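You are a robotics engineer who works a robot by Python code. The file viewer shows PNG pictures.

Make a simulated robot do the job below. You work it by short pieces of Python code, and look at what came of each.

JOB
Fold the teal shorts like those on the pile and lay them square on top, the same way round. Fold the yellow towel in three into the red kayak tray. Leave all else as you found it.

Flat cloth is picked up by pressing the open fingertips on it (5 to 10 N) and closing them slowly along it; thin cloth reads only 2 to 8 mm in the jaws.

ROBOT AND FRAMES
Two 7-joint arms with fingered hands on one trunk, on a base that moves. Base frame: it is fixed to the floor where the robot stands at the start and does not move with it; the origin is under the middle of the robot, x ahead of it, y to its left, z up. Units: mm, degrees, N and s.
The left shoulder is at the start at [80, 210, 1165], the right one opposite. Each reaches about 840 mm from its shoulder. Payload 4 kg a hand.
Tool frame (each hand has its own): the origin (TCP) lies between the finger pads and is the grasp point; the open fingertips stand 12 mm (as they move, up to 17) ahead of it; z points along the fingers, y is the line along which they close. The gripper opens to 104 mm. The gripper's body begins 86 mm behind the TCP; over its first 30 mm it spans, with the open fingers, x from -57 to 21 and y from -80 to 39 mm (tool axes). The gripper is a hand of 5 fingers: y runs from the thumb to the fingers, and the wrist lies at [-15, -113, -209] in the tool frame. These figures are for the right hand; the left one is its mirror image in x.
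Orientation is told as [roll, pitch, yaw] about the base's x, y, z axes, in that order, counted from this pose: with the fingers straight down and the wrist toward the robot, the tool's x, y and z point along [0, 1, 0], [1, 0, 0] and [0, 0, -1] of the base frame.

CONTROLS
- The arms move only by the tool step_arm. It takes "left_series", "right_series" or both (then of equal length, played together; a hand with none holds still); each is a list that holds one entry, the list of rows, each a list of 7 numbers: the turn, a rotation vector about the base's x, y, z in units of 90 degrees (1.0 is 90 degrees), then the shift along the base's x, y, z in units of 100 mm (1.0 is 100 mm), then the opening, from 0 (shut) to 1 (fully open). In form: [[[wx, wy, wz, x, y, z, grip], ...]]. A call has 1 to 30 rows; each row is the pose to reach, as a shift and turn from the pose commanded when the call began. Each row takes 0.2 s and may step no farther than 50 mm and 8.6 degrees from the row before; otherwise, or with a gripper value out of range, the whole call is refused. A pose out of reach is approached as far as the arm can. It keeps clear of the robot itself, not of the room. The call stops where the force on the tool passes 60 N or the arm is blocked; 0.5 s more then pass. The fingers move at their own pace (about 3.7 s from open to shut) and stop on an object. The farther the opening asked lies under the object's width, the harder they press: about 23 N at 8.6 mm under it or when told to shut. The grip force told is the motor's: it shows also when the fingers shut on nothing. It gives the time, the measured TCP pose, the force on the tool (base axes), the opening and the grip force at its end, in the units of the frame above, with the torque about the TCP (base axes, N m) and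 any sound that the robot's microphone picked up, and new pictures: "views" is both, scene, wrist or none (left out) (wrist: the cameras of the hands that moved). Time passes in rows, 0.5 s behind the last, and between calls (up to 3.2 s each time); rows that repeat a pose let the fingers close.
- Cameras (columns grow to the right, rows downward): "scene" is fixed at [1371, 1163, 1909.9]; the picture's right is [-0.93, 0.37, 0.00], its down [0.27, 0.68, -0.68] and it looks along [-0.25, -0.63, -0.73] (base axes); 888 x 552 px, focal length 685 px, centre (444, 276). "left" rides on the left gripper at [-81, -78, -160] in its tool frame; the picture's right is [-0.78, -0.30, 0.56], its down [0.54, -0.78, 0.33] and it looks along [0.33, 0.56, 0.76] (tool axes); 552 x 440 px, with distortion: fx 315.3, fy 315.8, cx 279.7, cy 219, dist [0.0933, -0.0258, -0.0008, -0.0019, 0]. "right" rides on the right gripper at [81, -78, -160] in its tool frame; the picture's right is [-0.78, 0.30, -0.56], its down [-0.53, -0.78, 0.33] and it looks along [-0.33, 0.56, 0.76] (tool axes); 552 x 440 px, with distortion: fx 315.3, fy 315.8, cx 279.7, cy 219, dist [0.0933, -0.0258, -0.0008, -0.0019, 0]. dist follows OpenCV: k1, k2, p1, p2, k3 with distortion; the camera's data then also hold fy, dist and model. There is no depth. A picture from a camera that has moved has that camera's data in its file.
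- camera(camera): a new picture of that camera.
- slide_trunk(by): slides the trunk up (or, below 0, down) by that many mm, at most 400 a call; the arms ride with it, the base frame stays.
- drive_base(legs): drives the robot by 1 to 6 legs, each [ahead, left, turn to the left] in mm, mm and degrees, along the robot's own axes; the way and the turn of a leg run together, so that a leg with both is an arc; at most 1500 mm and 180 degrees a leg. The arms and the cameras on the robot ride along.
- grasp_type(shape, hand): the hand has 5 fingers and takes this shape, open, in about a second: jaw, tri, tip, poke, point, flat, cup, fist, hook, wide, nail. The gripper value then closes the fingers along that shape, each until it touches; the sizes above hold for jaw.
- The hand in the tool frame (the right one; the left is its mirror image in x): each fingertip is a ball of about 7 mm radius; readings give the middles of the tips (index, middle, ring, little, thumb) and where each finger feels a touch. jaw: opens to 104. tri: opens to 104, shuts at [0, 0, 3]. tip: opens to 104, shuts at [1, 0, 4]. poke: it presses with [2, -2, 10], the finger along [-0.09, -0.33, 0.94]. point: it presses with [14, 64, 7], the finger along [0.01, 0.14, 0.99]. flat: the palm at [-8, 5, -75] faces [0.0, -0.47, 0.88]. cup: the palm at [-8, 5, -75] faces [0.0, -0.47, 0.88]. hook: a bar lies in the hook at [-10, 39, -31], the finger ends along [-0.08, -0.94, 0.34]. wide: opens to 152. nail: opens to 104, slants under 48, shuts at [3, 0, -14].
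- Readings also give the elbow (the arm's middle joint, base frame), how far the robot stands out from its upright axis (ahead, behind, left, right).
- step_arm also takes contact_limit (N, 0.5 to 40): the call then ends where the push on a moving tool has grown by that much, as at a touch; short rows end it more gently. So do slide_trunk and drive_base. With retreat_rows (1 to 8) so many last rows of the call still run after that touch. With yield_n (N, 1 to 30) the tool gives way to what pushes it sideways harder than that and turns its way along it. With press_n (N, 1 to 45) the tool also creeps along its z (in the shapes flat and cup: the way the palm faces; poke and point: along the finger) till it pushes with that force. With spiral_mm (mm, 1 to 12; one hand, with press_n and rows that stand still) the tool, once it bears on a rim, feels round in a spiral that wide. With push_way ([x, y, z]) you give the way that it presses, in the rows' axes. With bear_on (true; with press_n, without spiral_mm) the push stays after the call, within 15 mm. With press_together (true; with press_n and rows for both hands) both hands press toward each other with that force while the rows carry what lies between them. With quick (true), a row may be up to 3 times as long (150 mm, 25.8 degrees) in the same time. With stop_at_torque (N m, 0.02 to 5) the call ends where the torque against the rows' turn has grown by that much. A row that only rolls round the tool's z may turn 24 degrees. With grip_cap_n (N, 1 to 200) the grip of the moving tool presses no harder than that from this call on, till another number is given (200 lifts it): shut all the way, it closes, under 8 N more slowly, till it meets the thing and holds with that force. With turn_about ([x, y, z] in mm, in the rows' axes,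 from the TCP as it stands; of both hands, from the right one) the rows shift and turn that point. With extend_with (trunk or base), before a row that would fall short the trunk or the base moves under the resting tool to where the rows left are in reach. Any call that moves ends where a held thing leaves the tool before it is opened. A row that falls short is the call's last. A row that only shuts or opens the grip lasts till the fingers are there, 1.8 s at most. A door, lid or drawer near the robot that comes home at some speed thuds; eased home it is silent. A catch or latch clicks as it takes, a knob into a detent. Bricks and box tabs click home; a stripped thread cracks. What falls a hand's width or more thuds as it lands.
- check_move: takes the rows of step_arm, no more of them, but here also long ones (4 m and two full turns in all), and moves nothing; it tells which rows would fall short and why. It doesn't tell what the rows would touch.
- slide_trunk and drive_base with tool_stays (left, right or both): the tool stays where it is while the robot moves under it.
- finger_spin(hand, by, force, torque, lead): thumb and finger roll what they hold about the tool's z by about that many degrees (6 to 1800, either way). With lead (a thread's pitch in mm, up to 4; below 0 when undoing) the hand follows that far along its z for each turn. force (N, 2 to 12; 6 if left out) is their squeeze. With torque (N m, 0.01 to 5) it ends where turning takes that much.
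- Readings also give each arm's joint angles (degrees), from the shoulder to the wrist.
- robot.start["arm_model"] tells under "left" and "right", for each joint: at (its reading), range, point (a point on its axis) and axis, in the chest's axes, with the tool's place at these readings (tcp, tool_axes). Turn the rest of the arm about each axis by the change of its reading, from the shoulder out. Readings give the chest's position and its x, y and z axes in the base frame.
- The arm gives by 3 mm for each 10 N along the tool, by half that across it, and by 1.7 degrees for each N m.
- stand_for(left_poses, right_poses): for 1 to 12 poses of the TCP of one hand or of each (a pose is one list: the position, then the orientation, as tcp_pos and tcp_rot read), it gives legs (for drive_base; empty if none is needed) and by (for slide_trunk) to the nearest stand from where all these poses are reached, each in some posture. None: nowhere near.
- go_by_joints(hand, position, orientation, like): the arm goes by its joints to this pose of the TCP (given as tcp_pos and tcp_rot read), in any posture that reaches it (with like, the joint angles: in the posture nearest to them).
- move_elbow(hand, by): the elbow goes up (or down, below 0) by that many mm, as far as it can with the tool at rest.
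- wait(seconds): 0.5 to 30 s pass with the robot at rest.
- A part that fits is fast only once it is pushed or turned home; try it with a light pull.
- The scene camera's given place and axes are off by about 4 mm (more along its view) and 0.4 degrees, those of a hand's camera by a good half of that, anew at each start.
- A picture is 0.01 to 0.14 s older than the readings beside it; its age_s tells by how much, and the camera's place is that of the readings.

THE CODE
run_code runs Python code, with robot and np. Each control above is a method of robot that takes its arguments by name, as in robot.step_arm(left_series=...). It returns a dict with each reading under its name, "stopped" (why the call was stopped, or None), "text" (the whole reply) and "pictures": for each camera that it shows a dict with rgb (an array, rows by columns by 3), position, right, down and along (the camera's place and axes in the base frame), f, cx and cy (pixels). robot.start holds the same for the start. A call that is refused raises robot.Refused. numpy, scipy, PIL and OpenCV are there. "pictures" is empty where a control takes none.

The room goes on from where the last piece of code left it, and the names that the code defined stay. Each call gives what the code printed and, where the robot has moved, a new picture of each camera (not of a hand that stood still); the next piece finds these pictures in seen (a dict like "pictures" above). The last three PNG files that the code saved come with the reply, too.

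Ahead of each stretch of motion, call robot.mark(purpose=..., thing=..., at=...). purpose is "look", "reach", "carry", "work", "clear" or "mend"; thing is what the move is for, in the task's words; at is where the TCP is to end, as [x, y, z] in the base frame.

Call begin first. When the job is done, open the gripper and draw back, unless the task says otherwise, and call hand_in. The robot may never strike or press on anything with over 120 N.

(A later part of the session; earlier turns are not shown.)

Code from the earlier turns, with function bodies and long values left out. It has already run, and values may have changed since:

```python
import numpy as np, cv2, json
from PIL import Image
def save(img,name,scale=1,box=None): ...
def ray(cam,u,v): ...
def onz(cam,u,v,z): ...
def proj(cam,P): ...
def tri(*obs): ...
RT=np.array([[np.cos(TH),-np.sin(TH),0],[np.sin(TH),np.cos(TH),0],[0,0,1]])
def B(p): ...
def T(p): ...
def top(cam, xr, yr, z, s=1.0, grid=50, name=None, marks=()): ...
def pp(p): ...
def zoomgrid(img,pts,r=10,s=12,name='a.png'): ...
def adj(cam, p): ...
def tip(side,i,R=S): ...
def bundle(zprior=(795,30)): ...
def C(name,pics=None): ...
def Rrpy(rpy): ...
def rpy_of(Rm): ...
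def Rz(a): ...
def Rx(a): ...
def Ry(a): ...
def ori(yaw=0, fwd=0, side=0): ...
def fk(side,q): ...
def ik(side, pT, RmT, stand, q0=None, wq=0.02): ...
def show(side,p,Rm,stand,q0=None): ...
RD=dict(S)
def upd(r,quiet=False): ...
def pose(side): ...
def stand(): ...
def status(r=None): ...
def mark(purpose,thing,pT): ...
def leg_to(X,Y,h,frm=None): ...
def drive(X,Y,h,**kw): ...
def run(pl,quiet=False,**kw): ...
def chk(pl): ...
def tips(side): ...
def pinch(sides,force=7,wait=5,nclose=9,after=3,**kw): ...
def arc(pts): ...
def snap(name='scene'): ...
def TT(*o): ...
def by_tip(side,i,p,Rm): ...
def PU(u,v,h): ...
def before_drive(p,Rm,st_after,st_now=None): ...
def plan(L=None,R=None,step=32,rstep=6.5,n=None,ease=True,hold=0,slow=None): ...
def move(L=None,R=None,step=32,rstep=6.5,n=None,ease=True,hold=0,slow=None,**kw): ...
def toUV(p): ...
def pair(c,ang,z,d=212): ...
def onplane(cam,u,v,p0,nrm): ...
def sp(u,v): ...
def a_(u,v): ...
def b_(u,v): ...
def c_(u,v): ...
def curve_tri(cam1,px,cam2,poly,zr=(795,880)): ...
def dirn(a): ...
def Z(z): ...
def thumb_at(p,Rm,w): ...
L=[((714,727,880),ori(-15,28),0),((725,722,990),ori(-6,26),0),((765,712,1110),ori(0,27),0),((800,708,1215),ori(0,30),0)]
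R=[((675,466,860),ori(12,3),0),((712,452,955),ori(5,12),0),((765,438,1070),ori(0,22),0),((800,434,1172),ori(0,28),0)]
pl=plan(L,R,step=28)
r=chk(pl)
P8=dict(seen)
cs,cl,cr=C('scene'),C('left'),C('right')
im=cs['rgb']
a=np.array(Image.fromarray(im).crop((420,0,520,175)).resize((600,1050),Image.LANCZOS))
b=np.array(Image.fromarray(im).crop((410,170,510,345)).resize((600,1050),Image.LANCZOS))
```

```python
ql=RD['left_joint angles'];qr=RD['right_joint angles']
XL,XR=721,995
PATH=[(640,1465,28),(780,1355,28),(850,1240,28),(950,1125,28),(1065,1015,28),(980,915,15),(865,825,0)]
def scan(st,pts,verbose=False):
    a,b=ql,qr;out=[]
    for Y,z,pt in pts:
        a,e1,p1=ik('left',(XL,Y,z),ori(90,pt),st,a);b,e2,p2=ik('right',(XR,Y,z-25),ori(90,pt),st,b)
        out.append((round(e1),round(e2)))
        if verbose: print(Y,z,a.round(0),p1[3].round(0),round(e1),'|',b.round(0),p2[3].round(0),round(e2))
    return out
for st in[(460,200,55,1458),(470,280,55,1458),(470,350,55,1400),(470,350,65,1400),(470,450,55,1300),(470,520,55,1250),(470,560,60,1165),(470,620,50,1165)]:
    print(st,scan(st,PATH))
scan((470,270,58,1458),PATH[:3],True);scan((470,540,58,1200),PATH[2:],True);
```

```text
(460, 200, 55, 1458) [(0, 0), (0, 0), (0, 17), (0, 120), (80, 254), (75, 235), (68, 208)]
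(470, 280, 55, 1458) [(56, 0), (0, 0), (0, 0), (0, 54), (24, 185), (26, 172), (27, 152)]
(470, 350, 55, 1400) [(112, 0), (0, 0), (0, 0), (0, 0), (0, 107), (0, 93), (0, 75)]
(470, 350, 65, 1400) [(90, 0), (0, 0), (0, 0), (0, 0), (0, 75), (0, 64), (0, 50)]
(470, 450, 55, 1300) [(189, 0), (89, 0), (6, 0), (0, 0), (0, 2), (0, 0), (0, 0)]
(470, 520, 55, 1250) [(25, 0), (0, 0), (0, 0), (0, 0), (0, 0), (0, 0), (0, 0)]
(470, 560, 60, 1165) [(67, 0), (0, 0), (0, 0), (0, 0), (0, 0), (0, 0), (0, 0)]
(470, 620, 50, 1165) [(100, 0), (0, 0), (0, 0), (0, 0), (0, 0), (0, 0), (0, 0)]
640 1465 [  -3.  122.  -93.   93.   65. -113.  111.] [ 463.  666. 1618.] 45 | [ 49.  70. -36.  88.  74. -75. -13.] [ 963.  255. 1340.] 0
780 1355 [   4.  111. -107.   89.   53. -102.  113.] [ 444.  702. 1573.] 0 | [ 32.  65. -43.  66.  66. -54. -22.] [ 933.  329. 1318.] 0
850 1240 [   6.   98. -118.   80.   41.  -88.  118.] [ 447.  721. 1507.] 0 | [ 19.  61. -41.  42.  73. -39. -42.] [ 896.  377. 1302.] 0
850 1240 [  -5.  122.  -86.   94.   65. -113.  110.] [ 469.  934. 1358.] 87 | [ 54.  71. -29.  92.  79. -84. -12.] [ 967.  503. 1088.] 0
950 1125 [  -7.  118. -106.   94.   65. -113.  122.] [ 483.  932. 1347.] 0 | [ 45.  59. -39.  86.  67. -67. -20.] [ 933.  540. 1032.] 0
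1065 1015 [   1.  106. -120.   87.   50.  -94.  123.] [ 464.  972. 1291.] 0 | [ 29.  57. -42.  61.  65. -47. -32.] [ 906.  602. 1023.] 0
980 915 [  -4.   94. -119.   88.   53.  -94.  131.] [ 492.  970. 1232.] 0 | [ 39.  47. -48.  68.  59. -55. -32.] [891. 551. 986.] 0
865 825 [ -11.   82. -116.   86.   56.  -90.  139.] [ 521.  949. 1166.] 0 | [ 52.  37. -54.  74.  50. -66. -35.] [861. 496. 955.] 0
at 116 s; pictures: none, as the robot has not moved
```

```python
SA=(460,165,55,1458)
for Y,z in[(555,1500),(745,1255)]:
    show('left',(XL,Y,z),ori(90,30),SA,ql);show('right',(XR,Y,z-28),ori(90,28),SA,qr)
pL,RL=before_drive((XL,555,1505),ori(90,30),SA);pR,RR=before_drive((XR,555,1477),ori(90,28),SA)
print(pL,pR)
l0_,_=pose('left');r0_,_=pose('right')
c=((l0_+r0_)/2+(pL+pR)/2)/2;e=dirn(90+18)*137
L=[(np.r_[(c+e)[:2],1507],ori(18,30),0),(pL,RL,0)];R=[(np.r_[(c-e)[:2],1470],ori(18,28),0),(pR,RR,0)]
pl=plan(L,R,step=20,rstep=4.5);r=chk(pl)
if 'every row' in r['text']:
    mark('carry','yellow towel, to the tray',(XR,555,1477))
    run(pl)
    drive(*SA[:3])
```

```text
left [ 721  555 1500] (460, 165, 55, 1458) err 52.8 [   3.  122.  -87.   91.   60. -113.  103.] elbow [ 449.  576. 1617.]
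right [ 995  555 1472] (460, 165, 55, 1458) err 0.0 [ 41.  77. -35.  78.  74. -75. -14.] elbow [ 958.  169. 1375.]
left [ 721  745 1255] (460, 165, 55, 1458) err 0.0 [  8.  55. -63.  82. -19. -99.  76.] elbow [ 424.  574. 1280.]
right [ 995  745 1227] (460, 165, 55, 1458) err 0.0 [ 13.  65. -36.  35.  74. -40. -46.] elbow [ 880.  278. 1318.]
[ 665.29222632  629.57130253 1505.        ] [ 824.01526754  406.2262865  1477.        ]
[10, 10] every row is in reach
left fingertips at the last pose, as now bent (base frame): [[868.0, 316.0, 1507.0], [861.0, 336.0, 1508.0], [853.0, 350.0, 1508.0], [845.0, 365.0, 1519.0], [855.0, 320.0, 1504.0]]
right fingertips at the last pose, as now bent (base frame): [[927.0, 66.0, 1480.0], [930.0, 47.0, 1479.0], [926.0, 29.0, 1480.0], [925.0, 13.0, 1492.0], [913.0, 56.0, 1476.0]]
t 124.7 stopped: None
  left [ 663.9  629.7 1505.7] rpy [  0.1 -30.   35.4] F [-0.6 -0.7  0. ] w 2.4 gf 23.1 q [-71.  74.  22.  88. -98. -95.  23.] elb [ 357.  556. 1361.]
  right [ 823.8  405.4 1477.6] rpy [ -0.  -28.1  35.3] F [-0.7  0.2  0.5] w 1.7 gf 23.3 q [ 44.  80. -41.  79.  79. -71. -12.] elb [ 477.  193. 1395.]
  stand (np.float64(196.2), np.float64(616.4), 0.4, 1459.4)
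   left joints allow a turn about the tool's z of : [100.0, -60.0]
   right joints allow a turn about the tool's z of : [130.0, -80.0]
t 129.1 stopped: None
  left [ 725.2  544.9 1506. ] rpy [  0.2 -30.   89. ] F [-0.8  0.4 -1.9] w 2.2 gf 23.4 q [-71.  74.  22.  87. -98. -95.  23.] elb [ 603.  254. 1361.]
  right [1000.4  540.6 1477.6] rpy [  0.1 -28.1  88.9] F [ 1.  -0.2  0.1] w 1.2 gf 22.6 q [ 45.  80. -41.  79.  79. -71. -12.] elb [ 965.  135. 1395.]
  stand (np.float64(454.9), np.float64(157.9), 53.9, 1459.4)
at 129 s; pictures: scene, right, left
```

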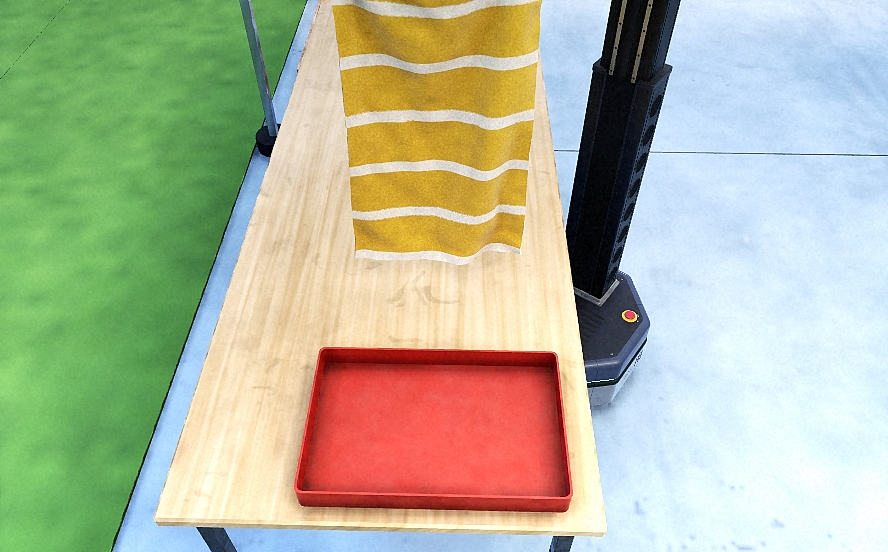

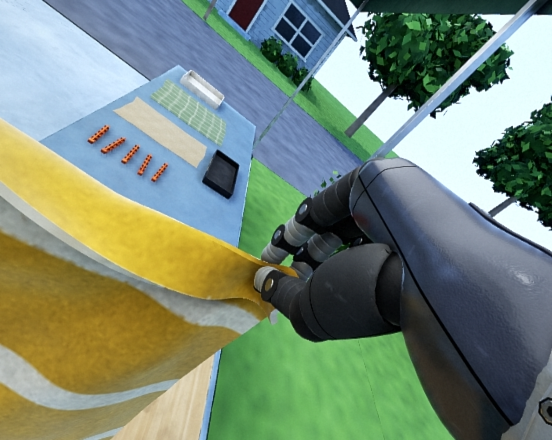

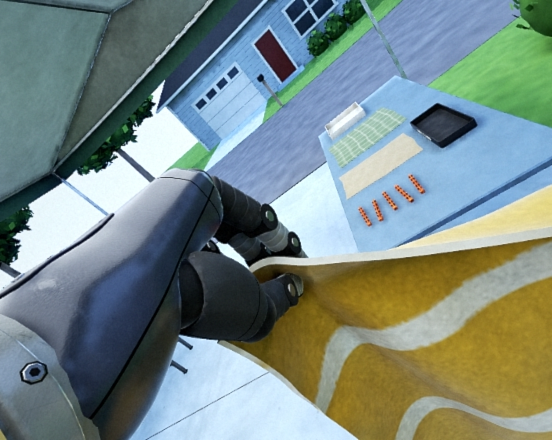

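```python
P9=dict(seen);cs,cl,cr=C('scene'),C('left'),C('right')
# front view on the plane Y'=543
X=1100-np.arange(500)*1.0;Zz=1540-np.arange(760)*1.0
XX,ZZ=np.meshgrid(X,Zz);P=np.stack([XX,np.full_like(XX,540),ZZ],-1)@RT.T
uv=proj(cs,P).astype(np.float32);im=cv2.remap(cs['rgb'],uv[...,0],uv[...,1],cv2.INTER_CUBIC)
im=cv2.resize(im,None,fx=1.4,fy=1.4)
for z in range(800,1540,50): cv2.line(im,(0,int((1540-z)*1.4)),(30,int((1540-z)*1.4)),(0,0,0));cv2.putText(im,str(z),(32,int((1540-z)*1.4)+4),0,0.4,(0,0,0))
for x in range(650,1100,50): cv2.line(im,(int((1100-x)*1.4),1030),(int((1100-x)*1.4),1060),(0,0,0));cv2.putText(im,str(x),(int((1100-x)*1.4)-12,1025),0,0.4,(0,0,0))
Image.fromarray(im).save('a.png')
for nm,(u,v) in dict(farcorner=(355,258),nearcorner=(521,253),mid=(465,264),mid2=(492,250)).items(): print(nm,onplane(cs,u,v,(0,540,0),np.array([0,1,0.])).round(0))
a=np.array(Image.fromarray(P8['right']['rgb']).crop((190,210,330,350)).resize((700,700),Image.LANCZOS));b=np.array(Image.fromarray(P9['right']['rgb']).crop((190,210,330,350)).resize((700,700),Image.LANCZOS))
Image.fromarray(np.hstack([a,b])).save('b.png')
for nm,(cam,u,v) in dict(Ltop=(cl,330,260),Ls1=(cl,420,335),Ls2=(cl,440,410),Rs1=(cr,200,312),Rs2=(cr,130,392),Rs3=(cr,90,438)).items(): print(nm,onplane(cam,u,v,(0,543,0),np.array([0,1,0.])).round(0))
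print(RD['right_fingertips'],RD['left_fingertips'])
```

```text
farcorner [1036.  540.  831.]
nearcorner [671. 540. 856.]
mid [792. 540. 819.]
mid2 [735. 540. 864.]
Ltop [ 756.  543. 1506.]
Ls1 [ 767.  543. 1421.]
Ls2 [ 740.  543. 1340.]
Rs1 [ 980.  543. 1422.]
Rs2 [ 985.  543. 1315.]
Rs3 [ 989.  543. 1233.]
[[6.3, 13.4, 4.5], [-12.5, 4.9, 3.2], [-28.2, 3.4, -0.2], [-42.5, 4.4, -12.0], [5.6, -4.1, 1.3]] [[-9.8, 8.4, 4.4], [10.6, 9.0, 3.1], [26.4, 3.9, -0.2], [43.4, 5.1, -11.8], [-1.2, -2.2, 1.1]]
at 129 s; pictures: a.png, b.png
```

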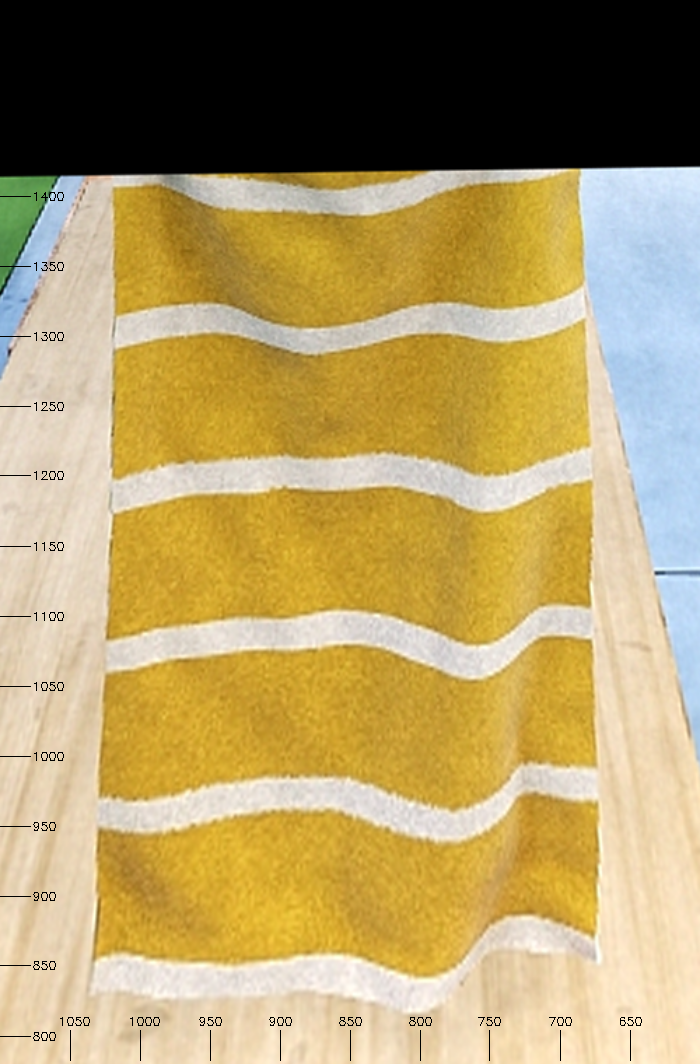

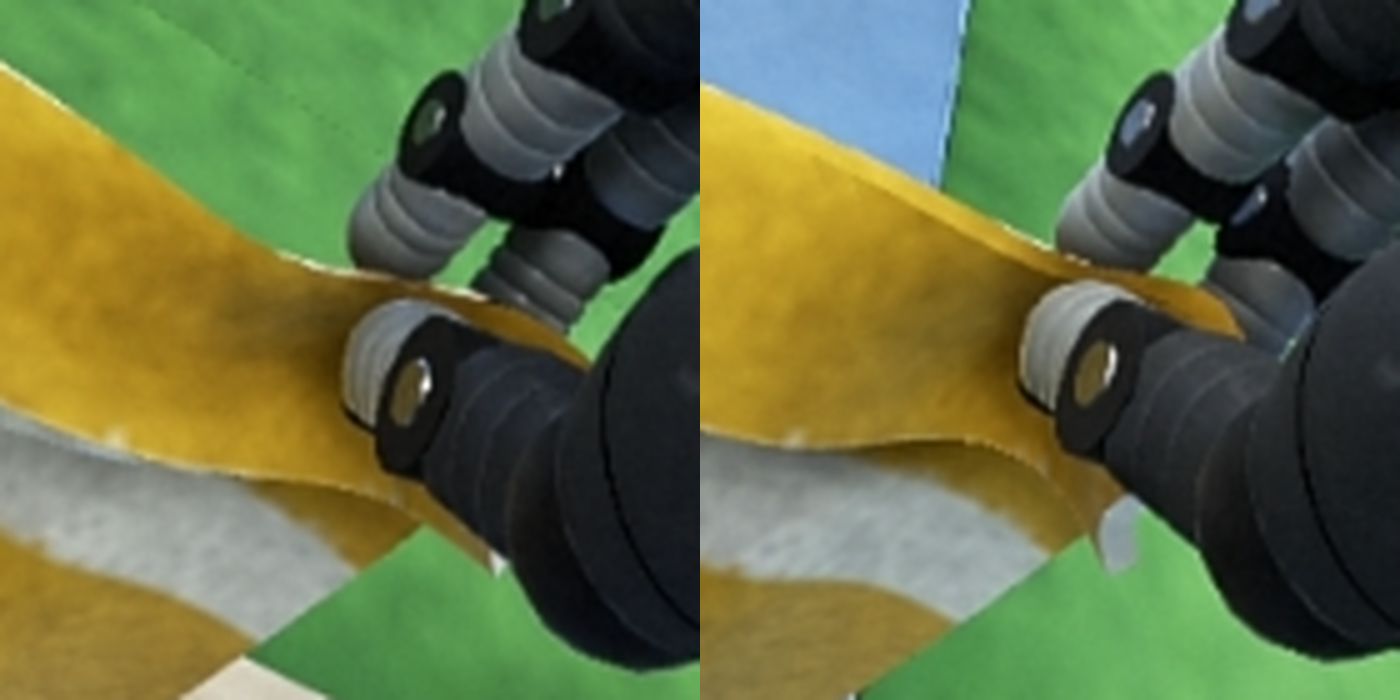

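```python
XL,XR=715,990
wp=[(572,1472),(630,1425),(700,1340),(755,1264)]
L=[((XL,Y,z),ori(90,30),0) for Y,z in wp];R=[((XR,Y,z-28),ori(90,28),0) for Y,z in wp]
pl=plan(L,R,step=20);r=chk(pl)
if 'every row' in r['text']:
    mark('carry','yellow towel, into the tray',(XR,1065,990))
    run(pl)
```

```text
[18, 18] every row is in reach
left fingertips at the last pose, as now bent (base frame): [[963.0, 424.0, 1265.0], [945.0, 432.0, 1266.0], [927.0, 432.0, 1265.0], [910.0, 435.0, 1277.0], [951.0, 418.0, 1262.0]]
right fingertips at the last pose, as now bent (base frame): [[1204.0, 329.0, 1238.0], [1217.0, 314.0, 1236.0], [1231.0, 305.0, 1238.0], [1243.0, 295.0, 1249.0], [1197.0, 313.0, 1234.0]]
t 137.1 stopped: None
  left [ 713.7  755.2 1263.8] rpy [ -0.1 -30.   90. ] F [ 0.3 -1.5  1.9] w 2.2 gf 22.8 q [-51.  45.  41.  84. -73. -63.  40.] elb [ 537.  343. 1238.]
  right [ 988.1  756.1 1236.2] rpy [ -0.2 -28.   90. ] F [ 0.8 -1.1  1.6] w 1.2 gf 22.8 q [ 11.  69. -44.  32.  80. -37. -45.] elb [ 883.  278. 1339.]
  stand (np.float64(454.9), np.float64(157.9), 54.0, 1459.3)
   left joints allow a turn about the tool's z of : [220.0, -120.0]
   right joints allow a turn about the tool's z of : [0.0, -20.0]
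at 137 s; pictures: scene, right, left
```

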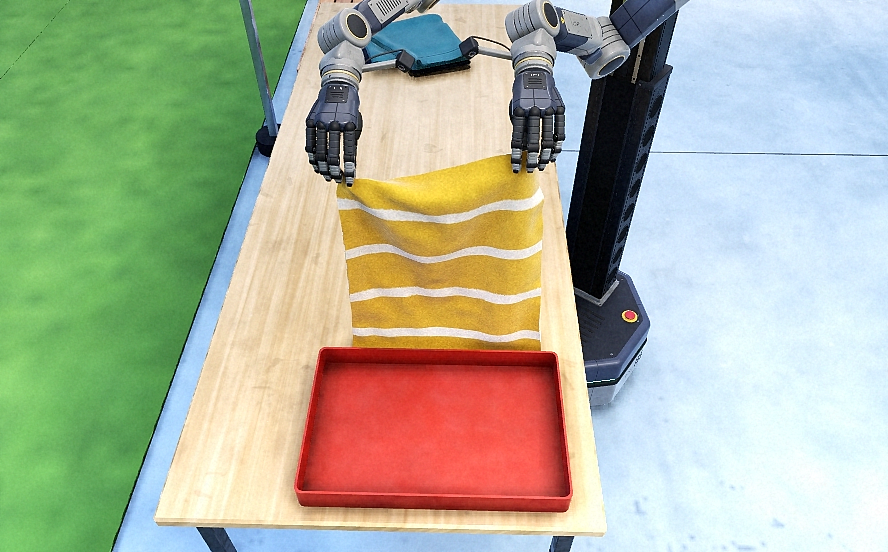

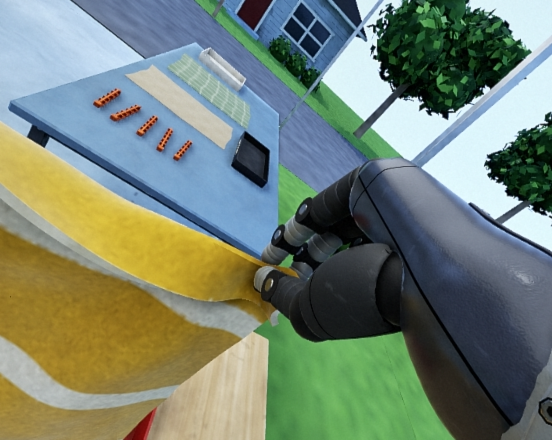

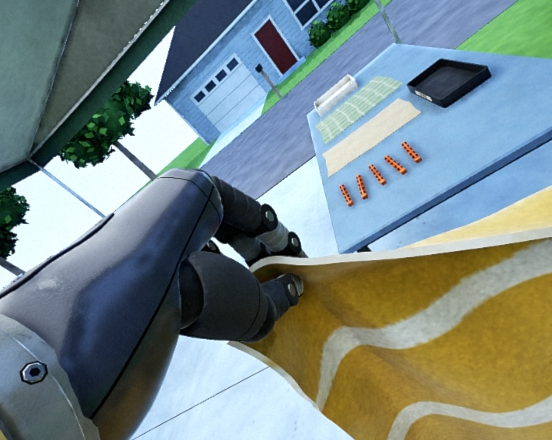

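```python
s=stand();drive(s[0]+1,s[1]+300,s[2]+0.0);
```

```text
t 141.9 stopped: None
  left [ 714.1 1054.5 1263.1] rpy [ -0.1 -29.9  90. ] F [-0.7 -1.8  0.4] w 2.2 gf 22.8 q [-51.  45.  41.  84. -73. -63.  40.] elb [ 538.  640. 1238.]
  right [ 988.5 1055.  1235.9] rpy [ -0.2 -28.   90.1] F [ 0.3 -1.3 -0.4] w 1.2 gf 23.3 q [ 11.  69. -44.  32.  80. -37. -45.] elb [ 884.  576. 1339.]
  stand (np.float64(455.5), np.float64(454.9), 54.3, 1459.3)
at 142 s; pictures: scene, right, left
```

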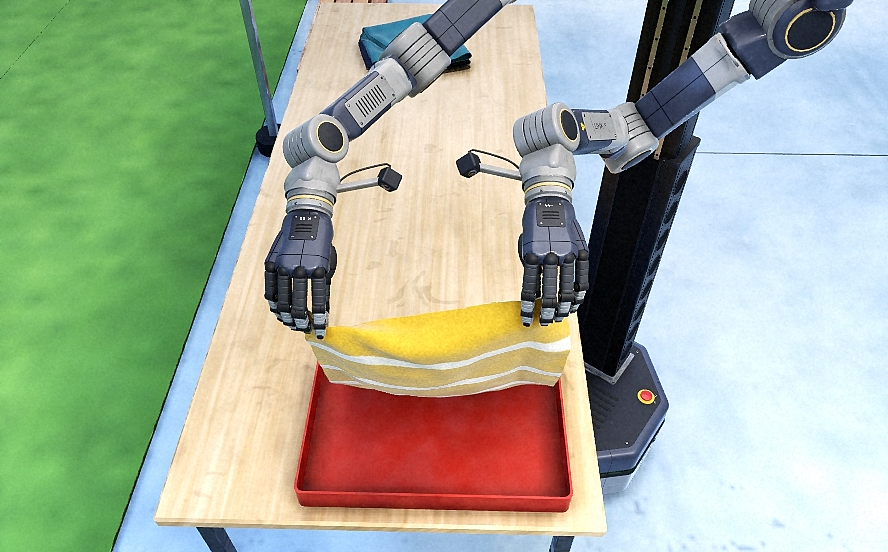

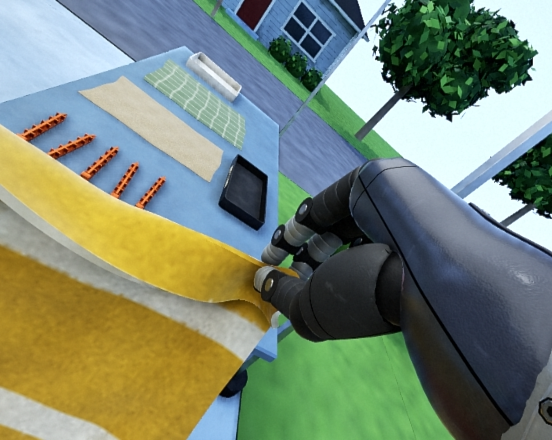

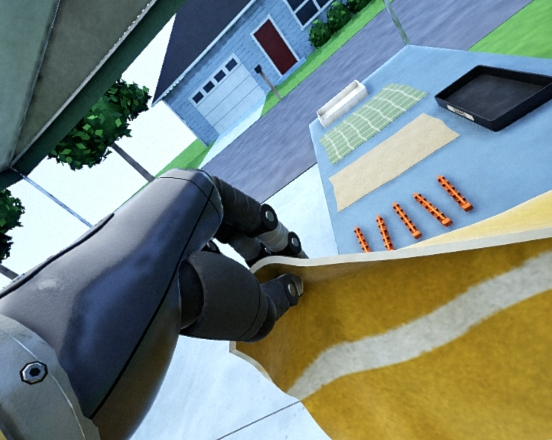

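```python
cs=C('scene');save(cs['rgb'],'a.png',3.5,(290,280,600,420))
from scipy.optimize import brentq
def caten(p0,p1,Ls):
    d=p1[0]-p0[0];h=p1[1]-p0[1]
    a=brentq(lambda a:2*a*np.sinh(d/2/a)-np.sqrt(Ls**2-h**2),5,1e5)
    x0=(p0[0]+p1[0])/2-a*np.arctanh(h/Ls)
    x=np.linspace(p0[0],p1[0],200);z=a*np.cosh((x-x0)/a);z+=p0[1]-z[0]
    s=a*np.sinh((x-x0)/a);return x,z,s[-1]-s,a
for Ls in(485,500,520,540,560,580):
    x,z,s,a=caten((805,856),(1056,1259),Ls)
    uv=proj(cs,np.stack([np.full_like(x,843),x,z],-1)@RT.T)
    print(Ls,'a',round(a),'max row',uv[:,1].max().round(1),'stripe rows',[uv[np.abs(s+20-k).argmin(),1].round(0) for k in(102,215,328)])
```

```text
485 a 189 max row 364.4 stripe rows [np.float64(335.0), np.float64(356.0), np.float64(364.0)]
500 a 124 max row 377.7 stripe rows [np.float64(340.0), np.float64(365.0), np.float64(377.0)]
520 a 96 max row 389.1 stripe rows [np.float64(343.0), np.float64(371.0), np.float64(388.0)]
540 a 83 max row 397.5 stripe rows [np.float64(345.0), np.float64(375.0), np.float64(395.0)]
560 a 74 max row 404.3 stripe rows [np.float64(346.0), np.float64(378.0), np.float64(399.0)]
580 a 68 max row 410.2 stripe rows [np.float64(347.0), np.float64(380.0), np.float64(403.0)]
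at 142 s; pictures: a.png
```

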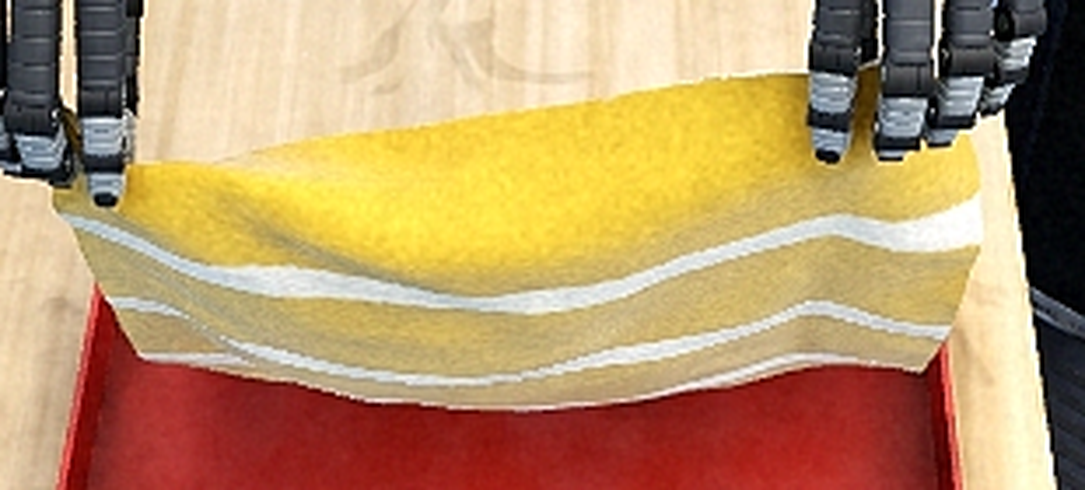

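```python
upd(robot.slide_trunk(by=-120));
```

```text
t 144.9 stopped: None
  left [ 714.4 1052.9 1144.6] rpy [ -0.1 -30.   90. ] F [ 0.2 -1.  -0.3] w 2.2 gf 22.6 q [-51.  46.  41.  83. -73. -63.  40.] elb [ 537.  641. 1119.]
  right [ 988.4 1053.3 1117.4] rpy [ -0.3 -28.1  90.1] F [ 0.  -0.5  0.5] w 1.2 gf 22.8 q [ 11.  69. -44.  32.  80. -37. -45.] elb [ 884.  576. 1220.]
  stand (np.float64(455.5), np.float64(454.9), 54.3, 1339.3)
at 145 s; pictures: scene, right, left
```

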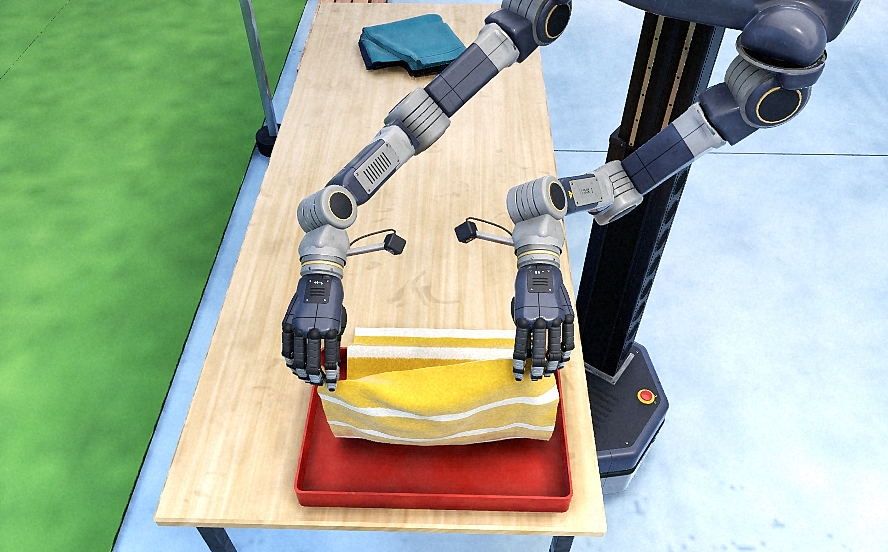

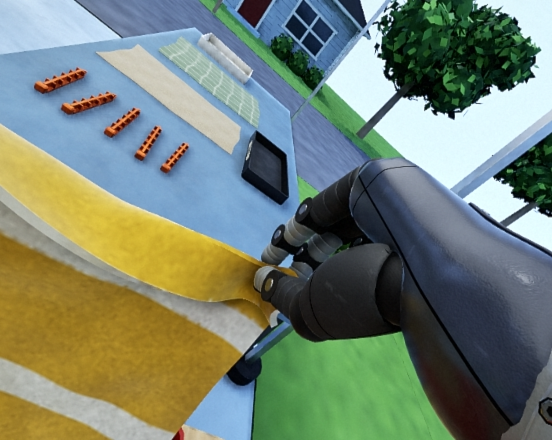

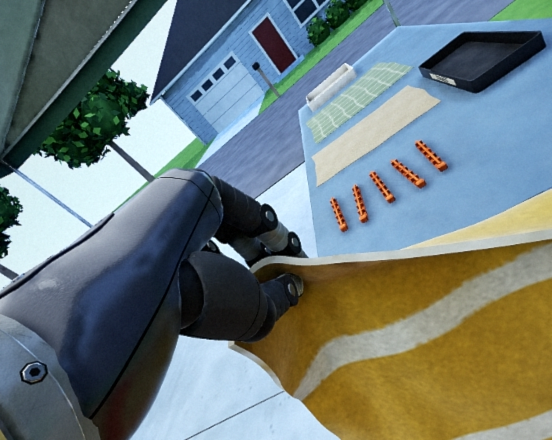

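```python
cs=C('scene');save(cs['rgb'],'a.png',4.5,(310,310,580,455))
for nm,(u,v,z) in dict(endfar=(355,327.5,803),endmid=(440,329,803),endnear=(510,330.5,803),st6=(440,337,803),st5a=(440,347,856),st5b=(440,359,850),rimfar=(347,350,856)).items(): print(nm,T(onz(cs,u,v,z)).round(0))
```

```text
endfar [1018.  715.  803.]
endmid [842. 714. 803.]
endnear [698. 713. 803.]
st6 [842. 734. 803.]
st5a [840. 800. 856.]
st5b [839. 824. 850.]
rimfar [1017.  813.  856.]
at 145 s; pictures: a.png
```

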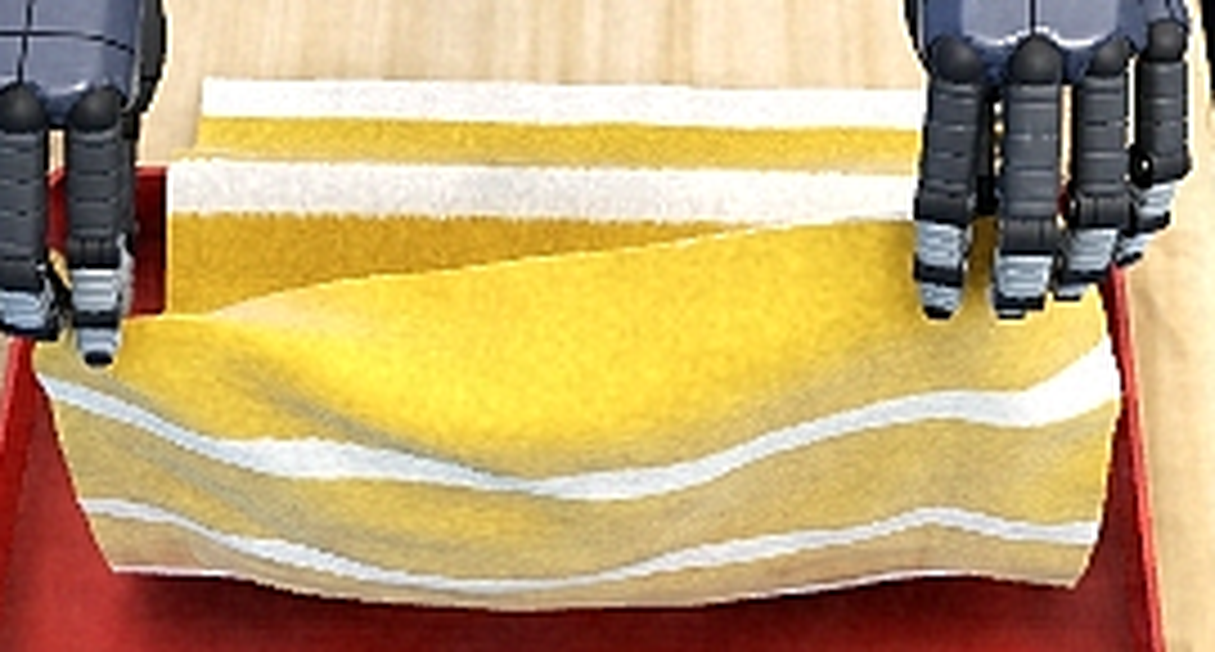

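```python
s=stand();drive(s[0],s[1]+38,s[2]);
upd(robot.slide_trunk(by=-112));
```

```text
t 147.4 stopped: None
  left [ 713.7 1094.7 1142.1] rpy [ -0.1 -29.8  90. ] F [ 1.2 -1.2  0. ] w 2.2 gf 23.0 q [-51.  46.  41.  83. -73. -63.  40.] elb [ 538.  679. 1118.]
  right [ 987.7 1095.  1115.2] rpy [ -0.2 -27.9  90. ] F [-0.1 -0.9  0.4] w 1.2 gf 22.8 q [ 10.  69. -44.  31.  80. -37. -45.] elb [ 883.  615. 1220.]
  stand (np.float64(456.7), np.float64(492.9), 54.2, 1339.1)
t 149.5 stopped: None
  left [ 713.6 1091.1 1032.2] rpy [ -0.1 -30.   90. ] F [ 0.5 -0.5  1.2] w 2.2 gf 23.4 q [-51.  46.  41.  83. -73. -63.  40.] elb [ 538.  679. 1006.]
  right [ 987.4 1091.9 1005.7] rpy [ -0.3 -28.1  90.1] F [-0.3 -0.1  1.1] w 1.2 gf 22.6 q [ 10.  70. -44.  31.  80. -37. -45.] elb [ 883.  615. 1108.]
  stand (np.float64(456.7), np.float64(492.7), 54.2, 1226.8)
at 150 s; pictures: scene, right, left
```

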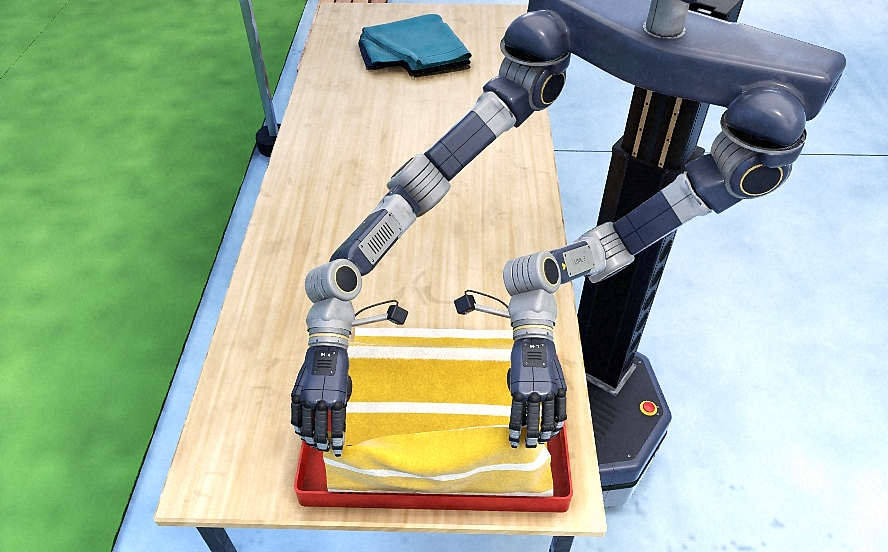

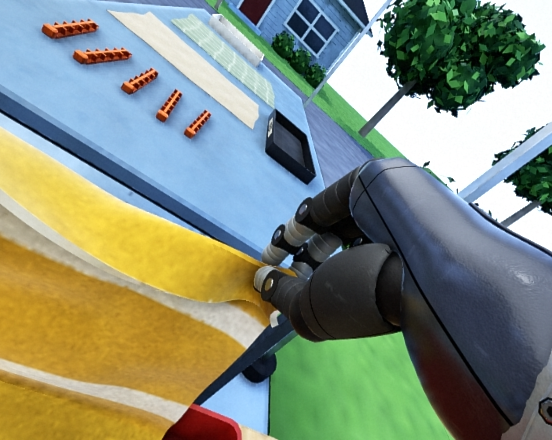

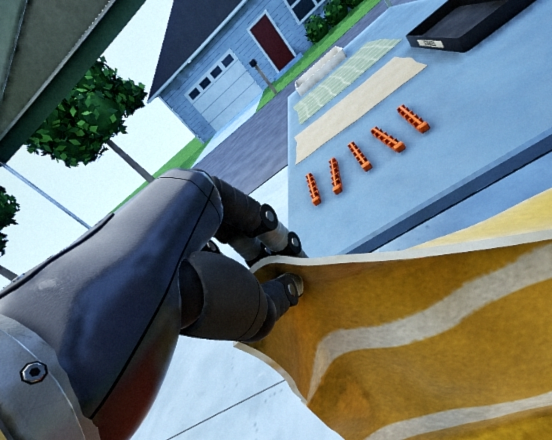

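```python
cs=C('scene');save(cs['rgb'],'a.png',4,(285,315,585,520))
for nm,(u,v,z) in dict(s4a=(430,403,808),s4b=(430,413.5,808),s4far=(360,402,808),s4near=(505,405.5,808),end=(440,329,803),st2=(440,492,850),st2far=(329,490,845),st2near=(553,495,845)).items(): print(nm,T(onz(cs,u,v,z)).round(0))
```

```text
s4a [856. 896. 808.]
s4b [855. 919. 808.]
s4far [987. 897. 808.]
s4near [715. 897. 808.]
end [842. 714. 803.]
st2 [ 831. 1092.  850.]
st2far [1014. 1091.  845.]
st2near [ 646. 1090.  845.]
at 150 s; pictures: a.png
```

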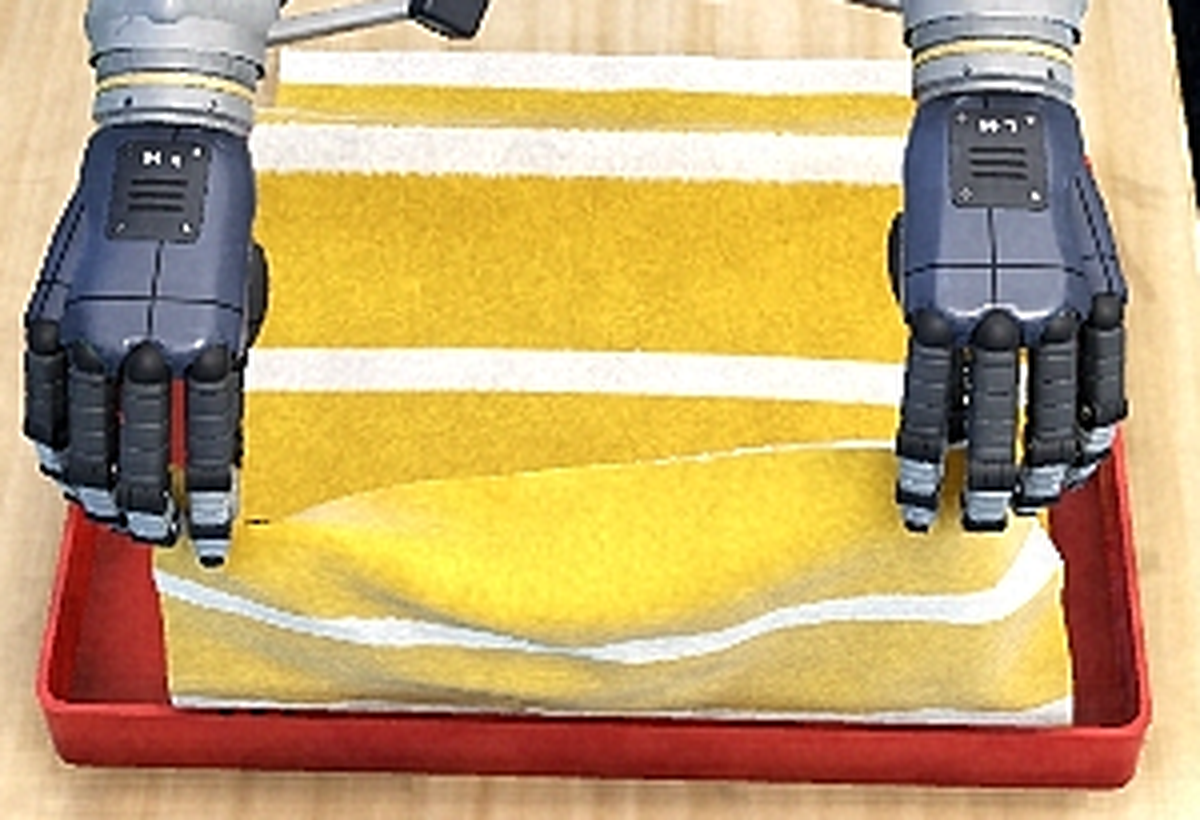

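```python
wp=[(1040,1085),(960,1165),(882,1258)]
L=[((XL,Y,z),ori(90,30),0) for Y,z in wp];R=[((XR,Y,z-28),ori(90,28),0) for Y,z in wp]
pl=plan(L,R,step=26);r=chk(pl)
if 'every row' in r['text']:
    mark('mend','yellow towel, lay it again 50 mm farther back',(XR,640,1462))
    run(pl)
    s=stand();drive(s[0],s[1]-245,s[2])
    upd(robot.slide_trunk(by=232))
```

```text
[14, 14] every row is in reach
left fingertips at the last pose, as now bent (base frame): [[1014.0, 541.0, 1258.0], [996.0, 549.0, 1259.0], [978.0, 549.0, 1259.0], [961.0, 552.0, 1270.0], [1002.0, 535.0, 1256.0]]
right fingertips at the last pose, as now bent (base frame): [[1255.0, 445.0, 1230.0], [1268.0, 430.0, 1229.0], [1282.0, 421.0, 1230.0], [1294.0, 411.0, 1241.0], [1248.0, 429.0, 1226.0]]
t 153.5 stopped: None
  left [ 715.2  883.  1257.7] rpy [  0.  -30.   89.9] F [ 0.3  1.  -3.9] w 2.2 gf 22.7 q [-71.  71.  22.  90. -97. -96.  23.] elb [ 598.  594. 1112.]
  right [ 990.3  881.7 1228.9] rpy [ -0.2 -28.   90. ] F [-0.  -0.7 -1.1] w 1.2 gf 23.1 q [ 44.  78. -41.  81.  78. -70. -12.] elb [ 961.  475. 1148.]
  stand (np.float64(456.7), np.float64(492.7), 54.2, 1227.1)
   left joints allow a turn about the tool's z of : [110.0, -60.0]
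   right joints allow a turn about the tool's z of : [140.0, -90.0]
t 156.0 stopped: None
  left [ 714.4  635.9 1257.5] rpy [ -0.1 -30.   89.6] F [ 0.8 -1.5 -0.3] w 2.2 gf 22.8 q [-71.  71.  22.  90. -97. -96.  23.] elb [ 593.  348. 1112.]
  right [ 989.   632.6 1228.8] rpy [ -0.2 -28.   89.6] F [ 0.3 -0.8 -0.1] w 1.2 gf 23.0 q [ 44.  78. -41.  81.  78. -70. -12.] elb [ 957.  227. 1148.]
  stand (np.float64(453.1), np.float64(250.4), 53.5, 1227.1)
t 159.5 stopped: None
  left [ 715.1  636.6 1488.4] rpy [  0.  -30.   89.6] F [-0.2 -1.  -1.9] w 2.2 gf 23.3 q [-71.  71.  22.  90. -97. -96.  23.] elb [ 594.  347. 1343.]
  right [ 990.   633.7 1459.9] rpy [ -0.2 -28.   89.6] F [-0.4 -1.  -0.2] w 1.2 gf 23.1 q [ 44.  78. -41.  81.  77. -70. -12.] elb [ 957.  227. 1379.]
  stand (np.float64(453.1), np.float64(250.5), 53.6, 1458.5)
at 160 s; pictures: scene, right, left
```

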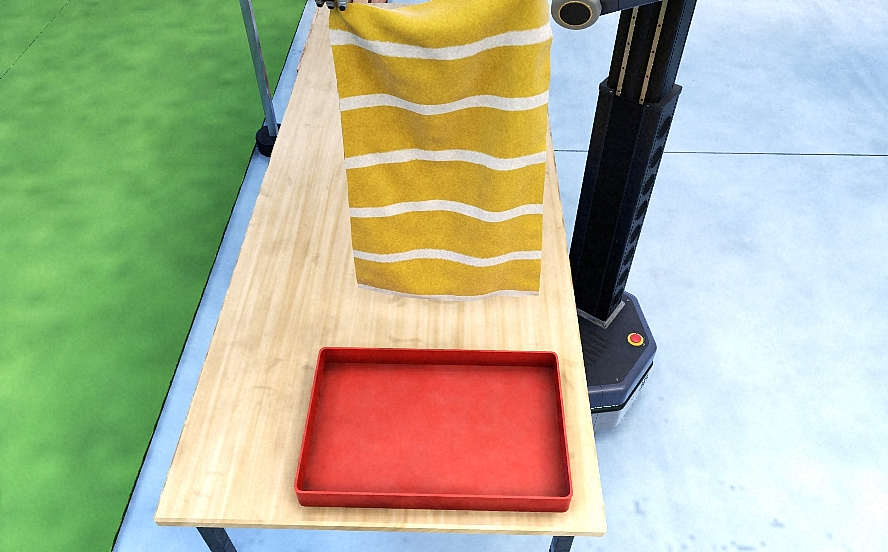

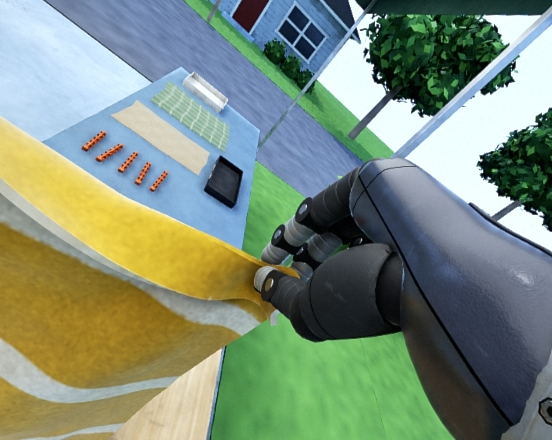

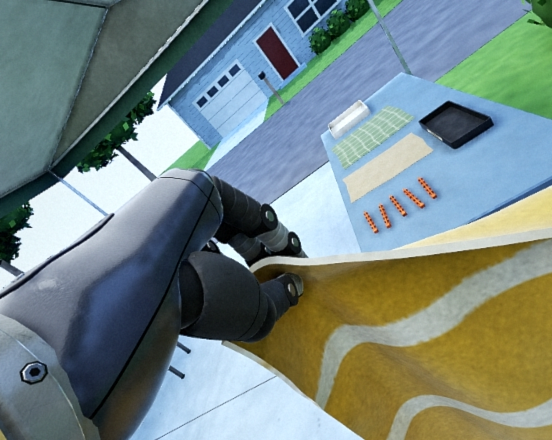

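```python
XL,XR=719,994
wp=[(654,1462),(702,1408),(775,1330),(846,1228)]
L=[((XL,Y,z),ori(90,30),0) for Y,z in wp];R=[((XR,Y,z-28),ori(90,28),0) for Y,z in wp]
pl=plan(L,R,step=22);r=chk(pl)
if 'every row' in r['text']:
    mark('carry','yellow towel, into the tray',(XR,1058,1005))
    run(pl)
    s=stand();drive(s[0]+1,s[1]+212,s[2])
    upd(robot.slide_trunk(by=-110))
    cs=snap();save(cs['rgb'],'a.png',4,(285,285,585,480))
```

```text
[17, 17] every row is in reach
left fingertips at the last pose, as now bent (base frame): [[1002.0, 505.0, 1230.0], [984.0, 513.0, 1231.0], [966.0, 514.0, 1230.0], [949.0, 516.0, 1242.0], [990.0, 499.0, 1227.0]]
right fingertips at the last pose, as now bent (base frame): [[1243.0, 410.0, 1202.0], [1256.0, 395.0, 1201.0], [1270.0, 386.0, 1202.0], [1282.0, 376.0, 1213.0], [1237.0, 394.0, 1198.0]]
t 167.0 stopped: None
  left [ 717.1  845.2 1228.5] rpy [  0. -30.  90.] F [ 0.1 -0.2  0.6] w 2.2 gf 22.9 q [-50.  42.  39.  80. -73. -62.  46.] elb [ 518.  437. 1225.]
  right [ 993.   846.3 1200.6] rpy [ -0.1 -28.1  90.1] F [ 1.5 -0.9  1.5] w 1.2 gf 22.9 q [  7.  68. -37.  23.  84. -36. -58.] elb [ 866.  378. 1333.]
  stand (np.float64(453.1), np.float64(250.5), 53.6, 1459.4)
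   left joints allow a turn about the tool's z of : [230.0, -110.0]
   right joints allow a turn about the tool's z of : [0.0, -10.0]
t 169.4 stopped: None
  left [ 715.5 1059.8 1227.9] rpy [ -0.  -29.9  90.4] F [ 0.9 -2.  -0.8] w 2.2 gf 23.5 q [-50.  42.  39.  80. -73. -62.  46.] elb [ 520.  648. 1225.]
  right [ 990.9 1061.7 1199.6] rpy [ -0.1 -28.   90.4] F [ 1.  -0.8  0.2] w 1.2 gf 23.2 q [  7.  68. -37.  23.  84. -36. -57.] elb [ 867.  590. 1333.]
  stand (np.float64(453.7), np.float64(457.4), 54.1, 1459.4)
t 171.5 stopped: None
  left [ 716.  1057.5 1119.4] rpy [  0.  -30.   90.3] F [ 0.6 -0.9  0.6] w 2.2 gf 22.8 q [-50.  42.  39.  80. -73. -62.  47.] elb [ 520.  648. 1116.]
  right [ 991.1 1059.  1091.4] rpy [ -0.2 -28.1  90.4] F [ 0.9 -0.4 -0.4] w 1.2 gf 23.6 q [  7.  68. -37.  23.  84. -36. -58.] elb [ 867.  590. 1224.]
  stand (np.float64(453.8), np.float64(457.2), 54.0, 1350.1)
at 172 s; pictures: scene, right, left, a.png
```

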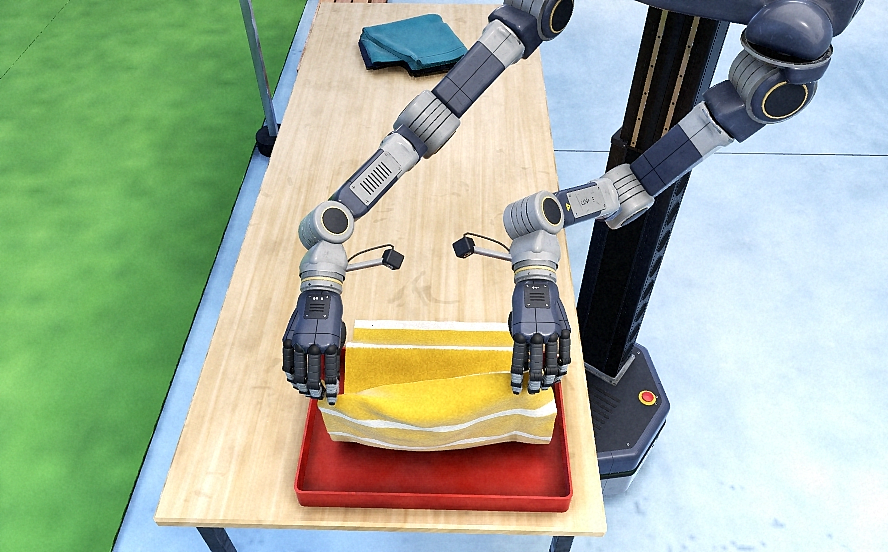

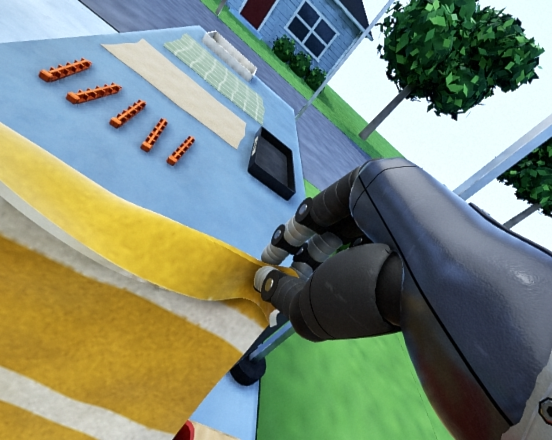

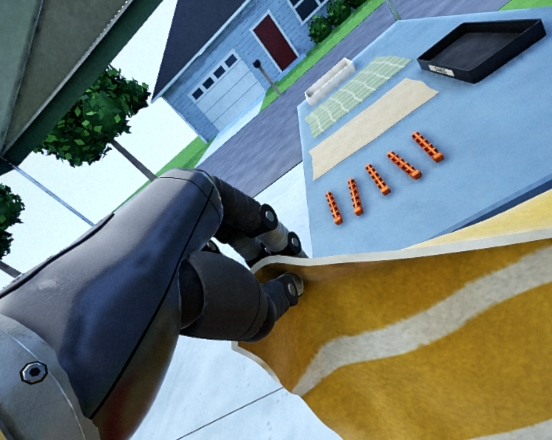

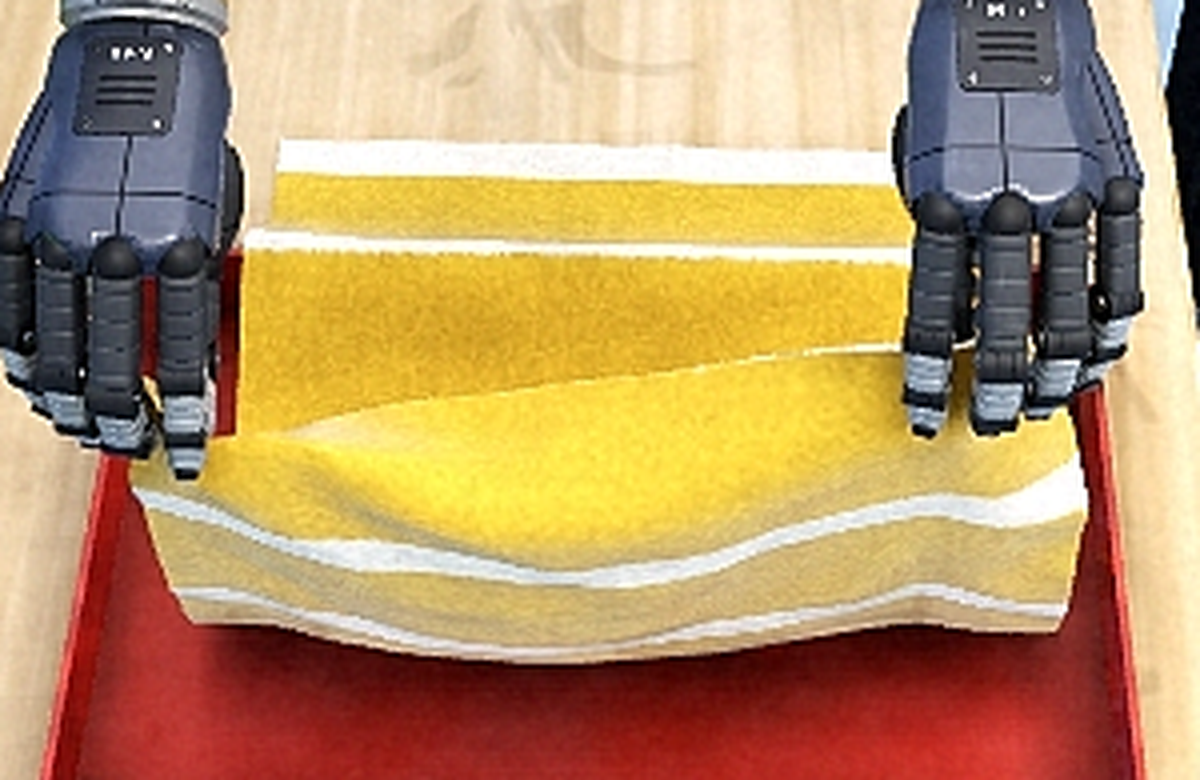

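```python
mark('work','yellow towel, first fold',(XR,929,825))
upd(robot.slide_trunk(by=-125))
cs=snap();save(cs['rgb'],'a.png',4,(285,315,585,520))
for nm,(u,v,z) in dict(end=(440,322,803)).items(): print(nm,T(onz(cs,u,v,z)).round(0))
col=cs['rgb'][360:440,425:445].mean(1)[:,2];print([(360+i,int(c)) for i,c in enumerate(col) if c>120])
```

```text
t 173.9 stopped: None
  left [ 715.4 1057.9  994.6] rpy [  0.  -30.   90.3] F [ 1.4 -0.7 -1.2] w 2.2 gf 23.0 q [-50.  42.  39.  80. -73. -62.  46.] elb [520. 648. 991.]
  right [ 990.9 1059.1  966.5] rpy [ -0.2 -28.1  90.5] F [1.6 0.4 0.6] w 1.2 gf 22.6 q [  7.  68. -37.  23.  84. -36. -58.] elb [ 866.  591. 1099.]
  stand (np.float64(453.8), np.float64(457.2), 54.0, 1225.0)
end [843. 695. 803.]
[(394, 169), (395, 230), (396, 240), (397, 244), (398, 244), (399, 245), (400, 243), (401, 245), (402, 243), (403, 230), (404, 174)]
at 174 s; pictures: scene, right, left, a.png
```

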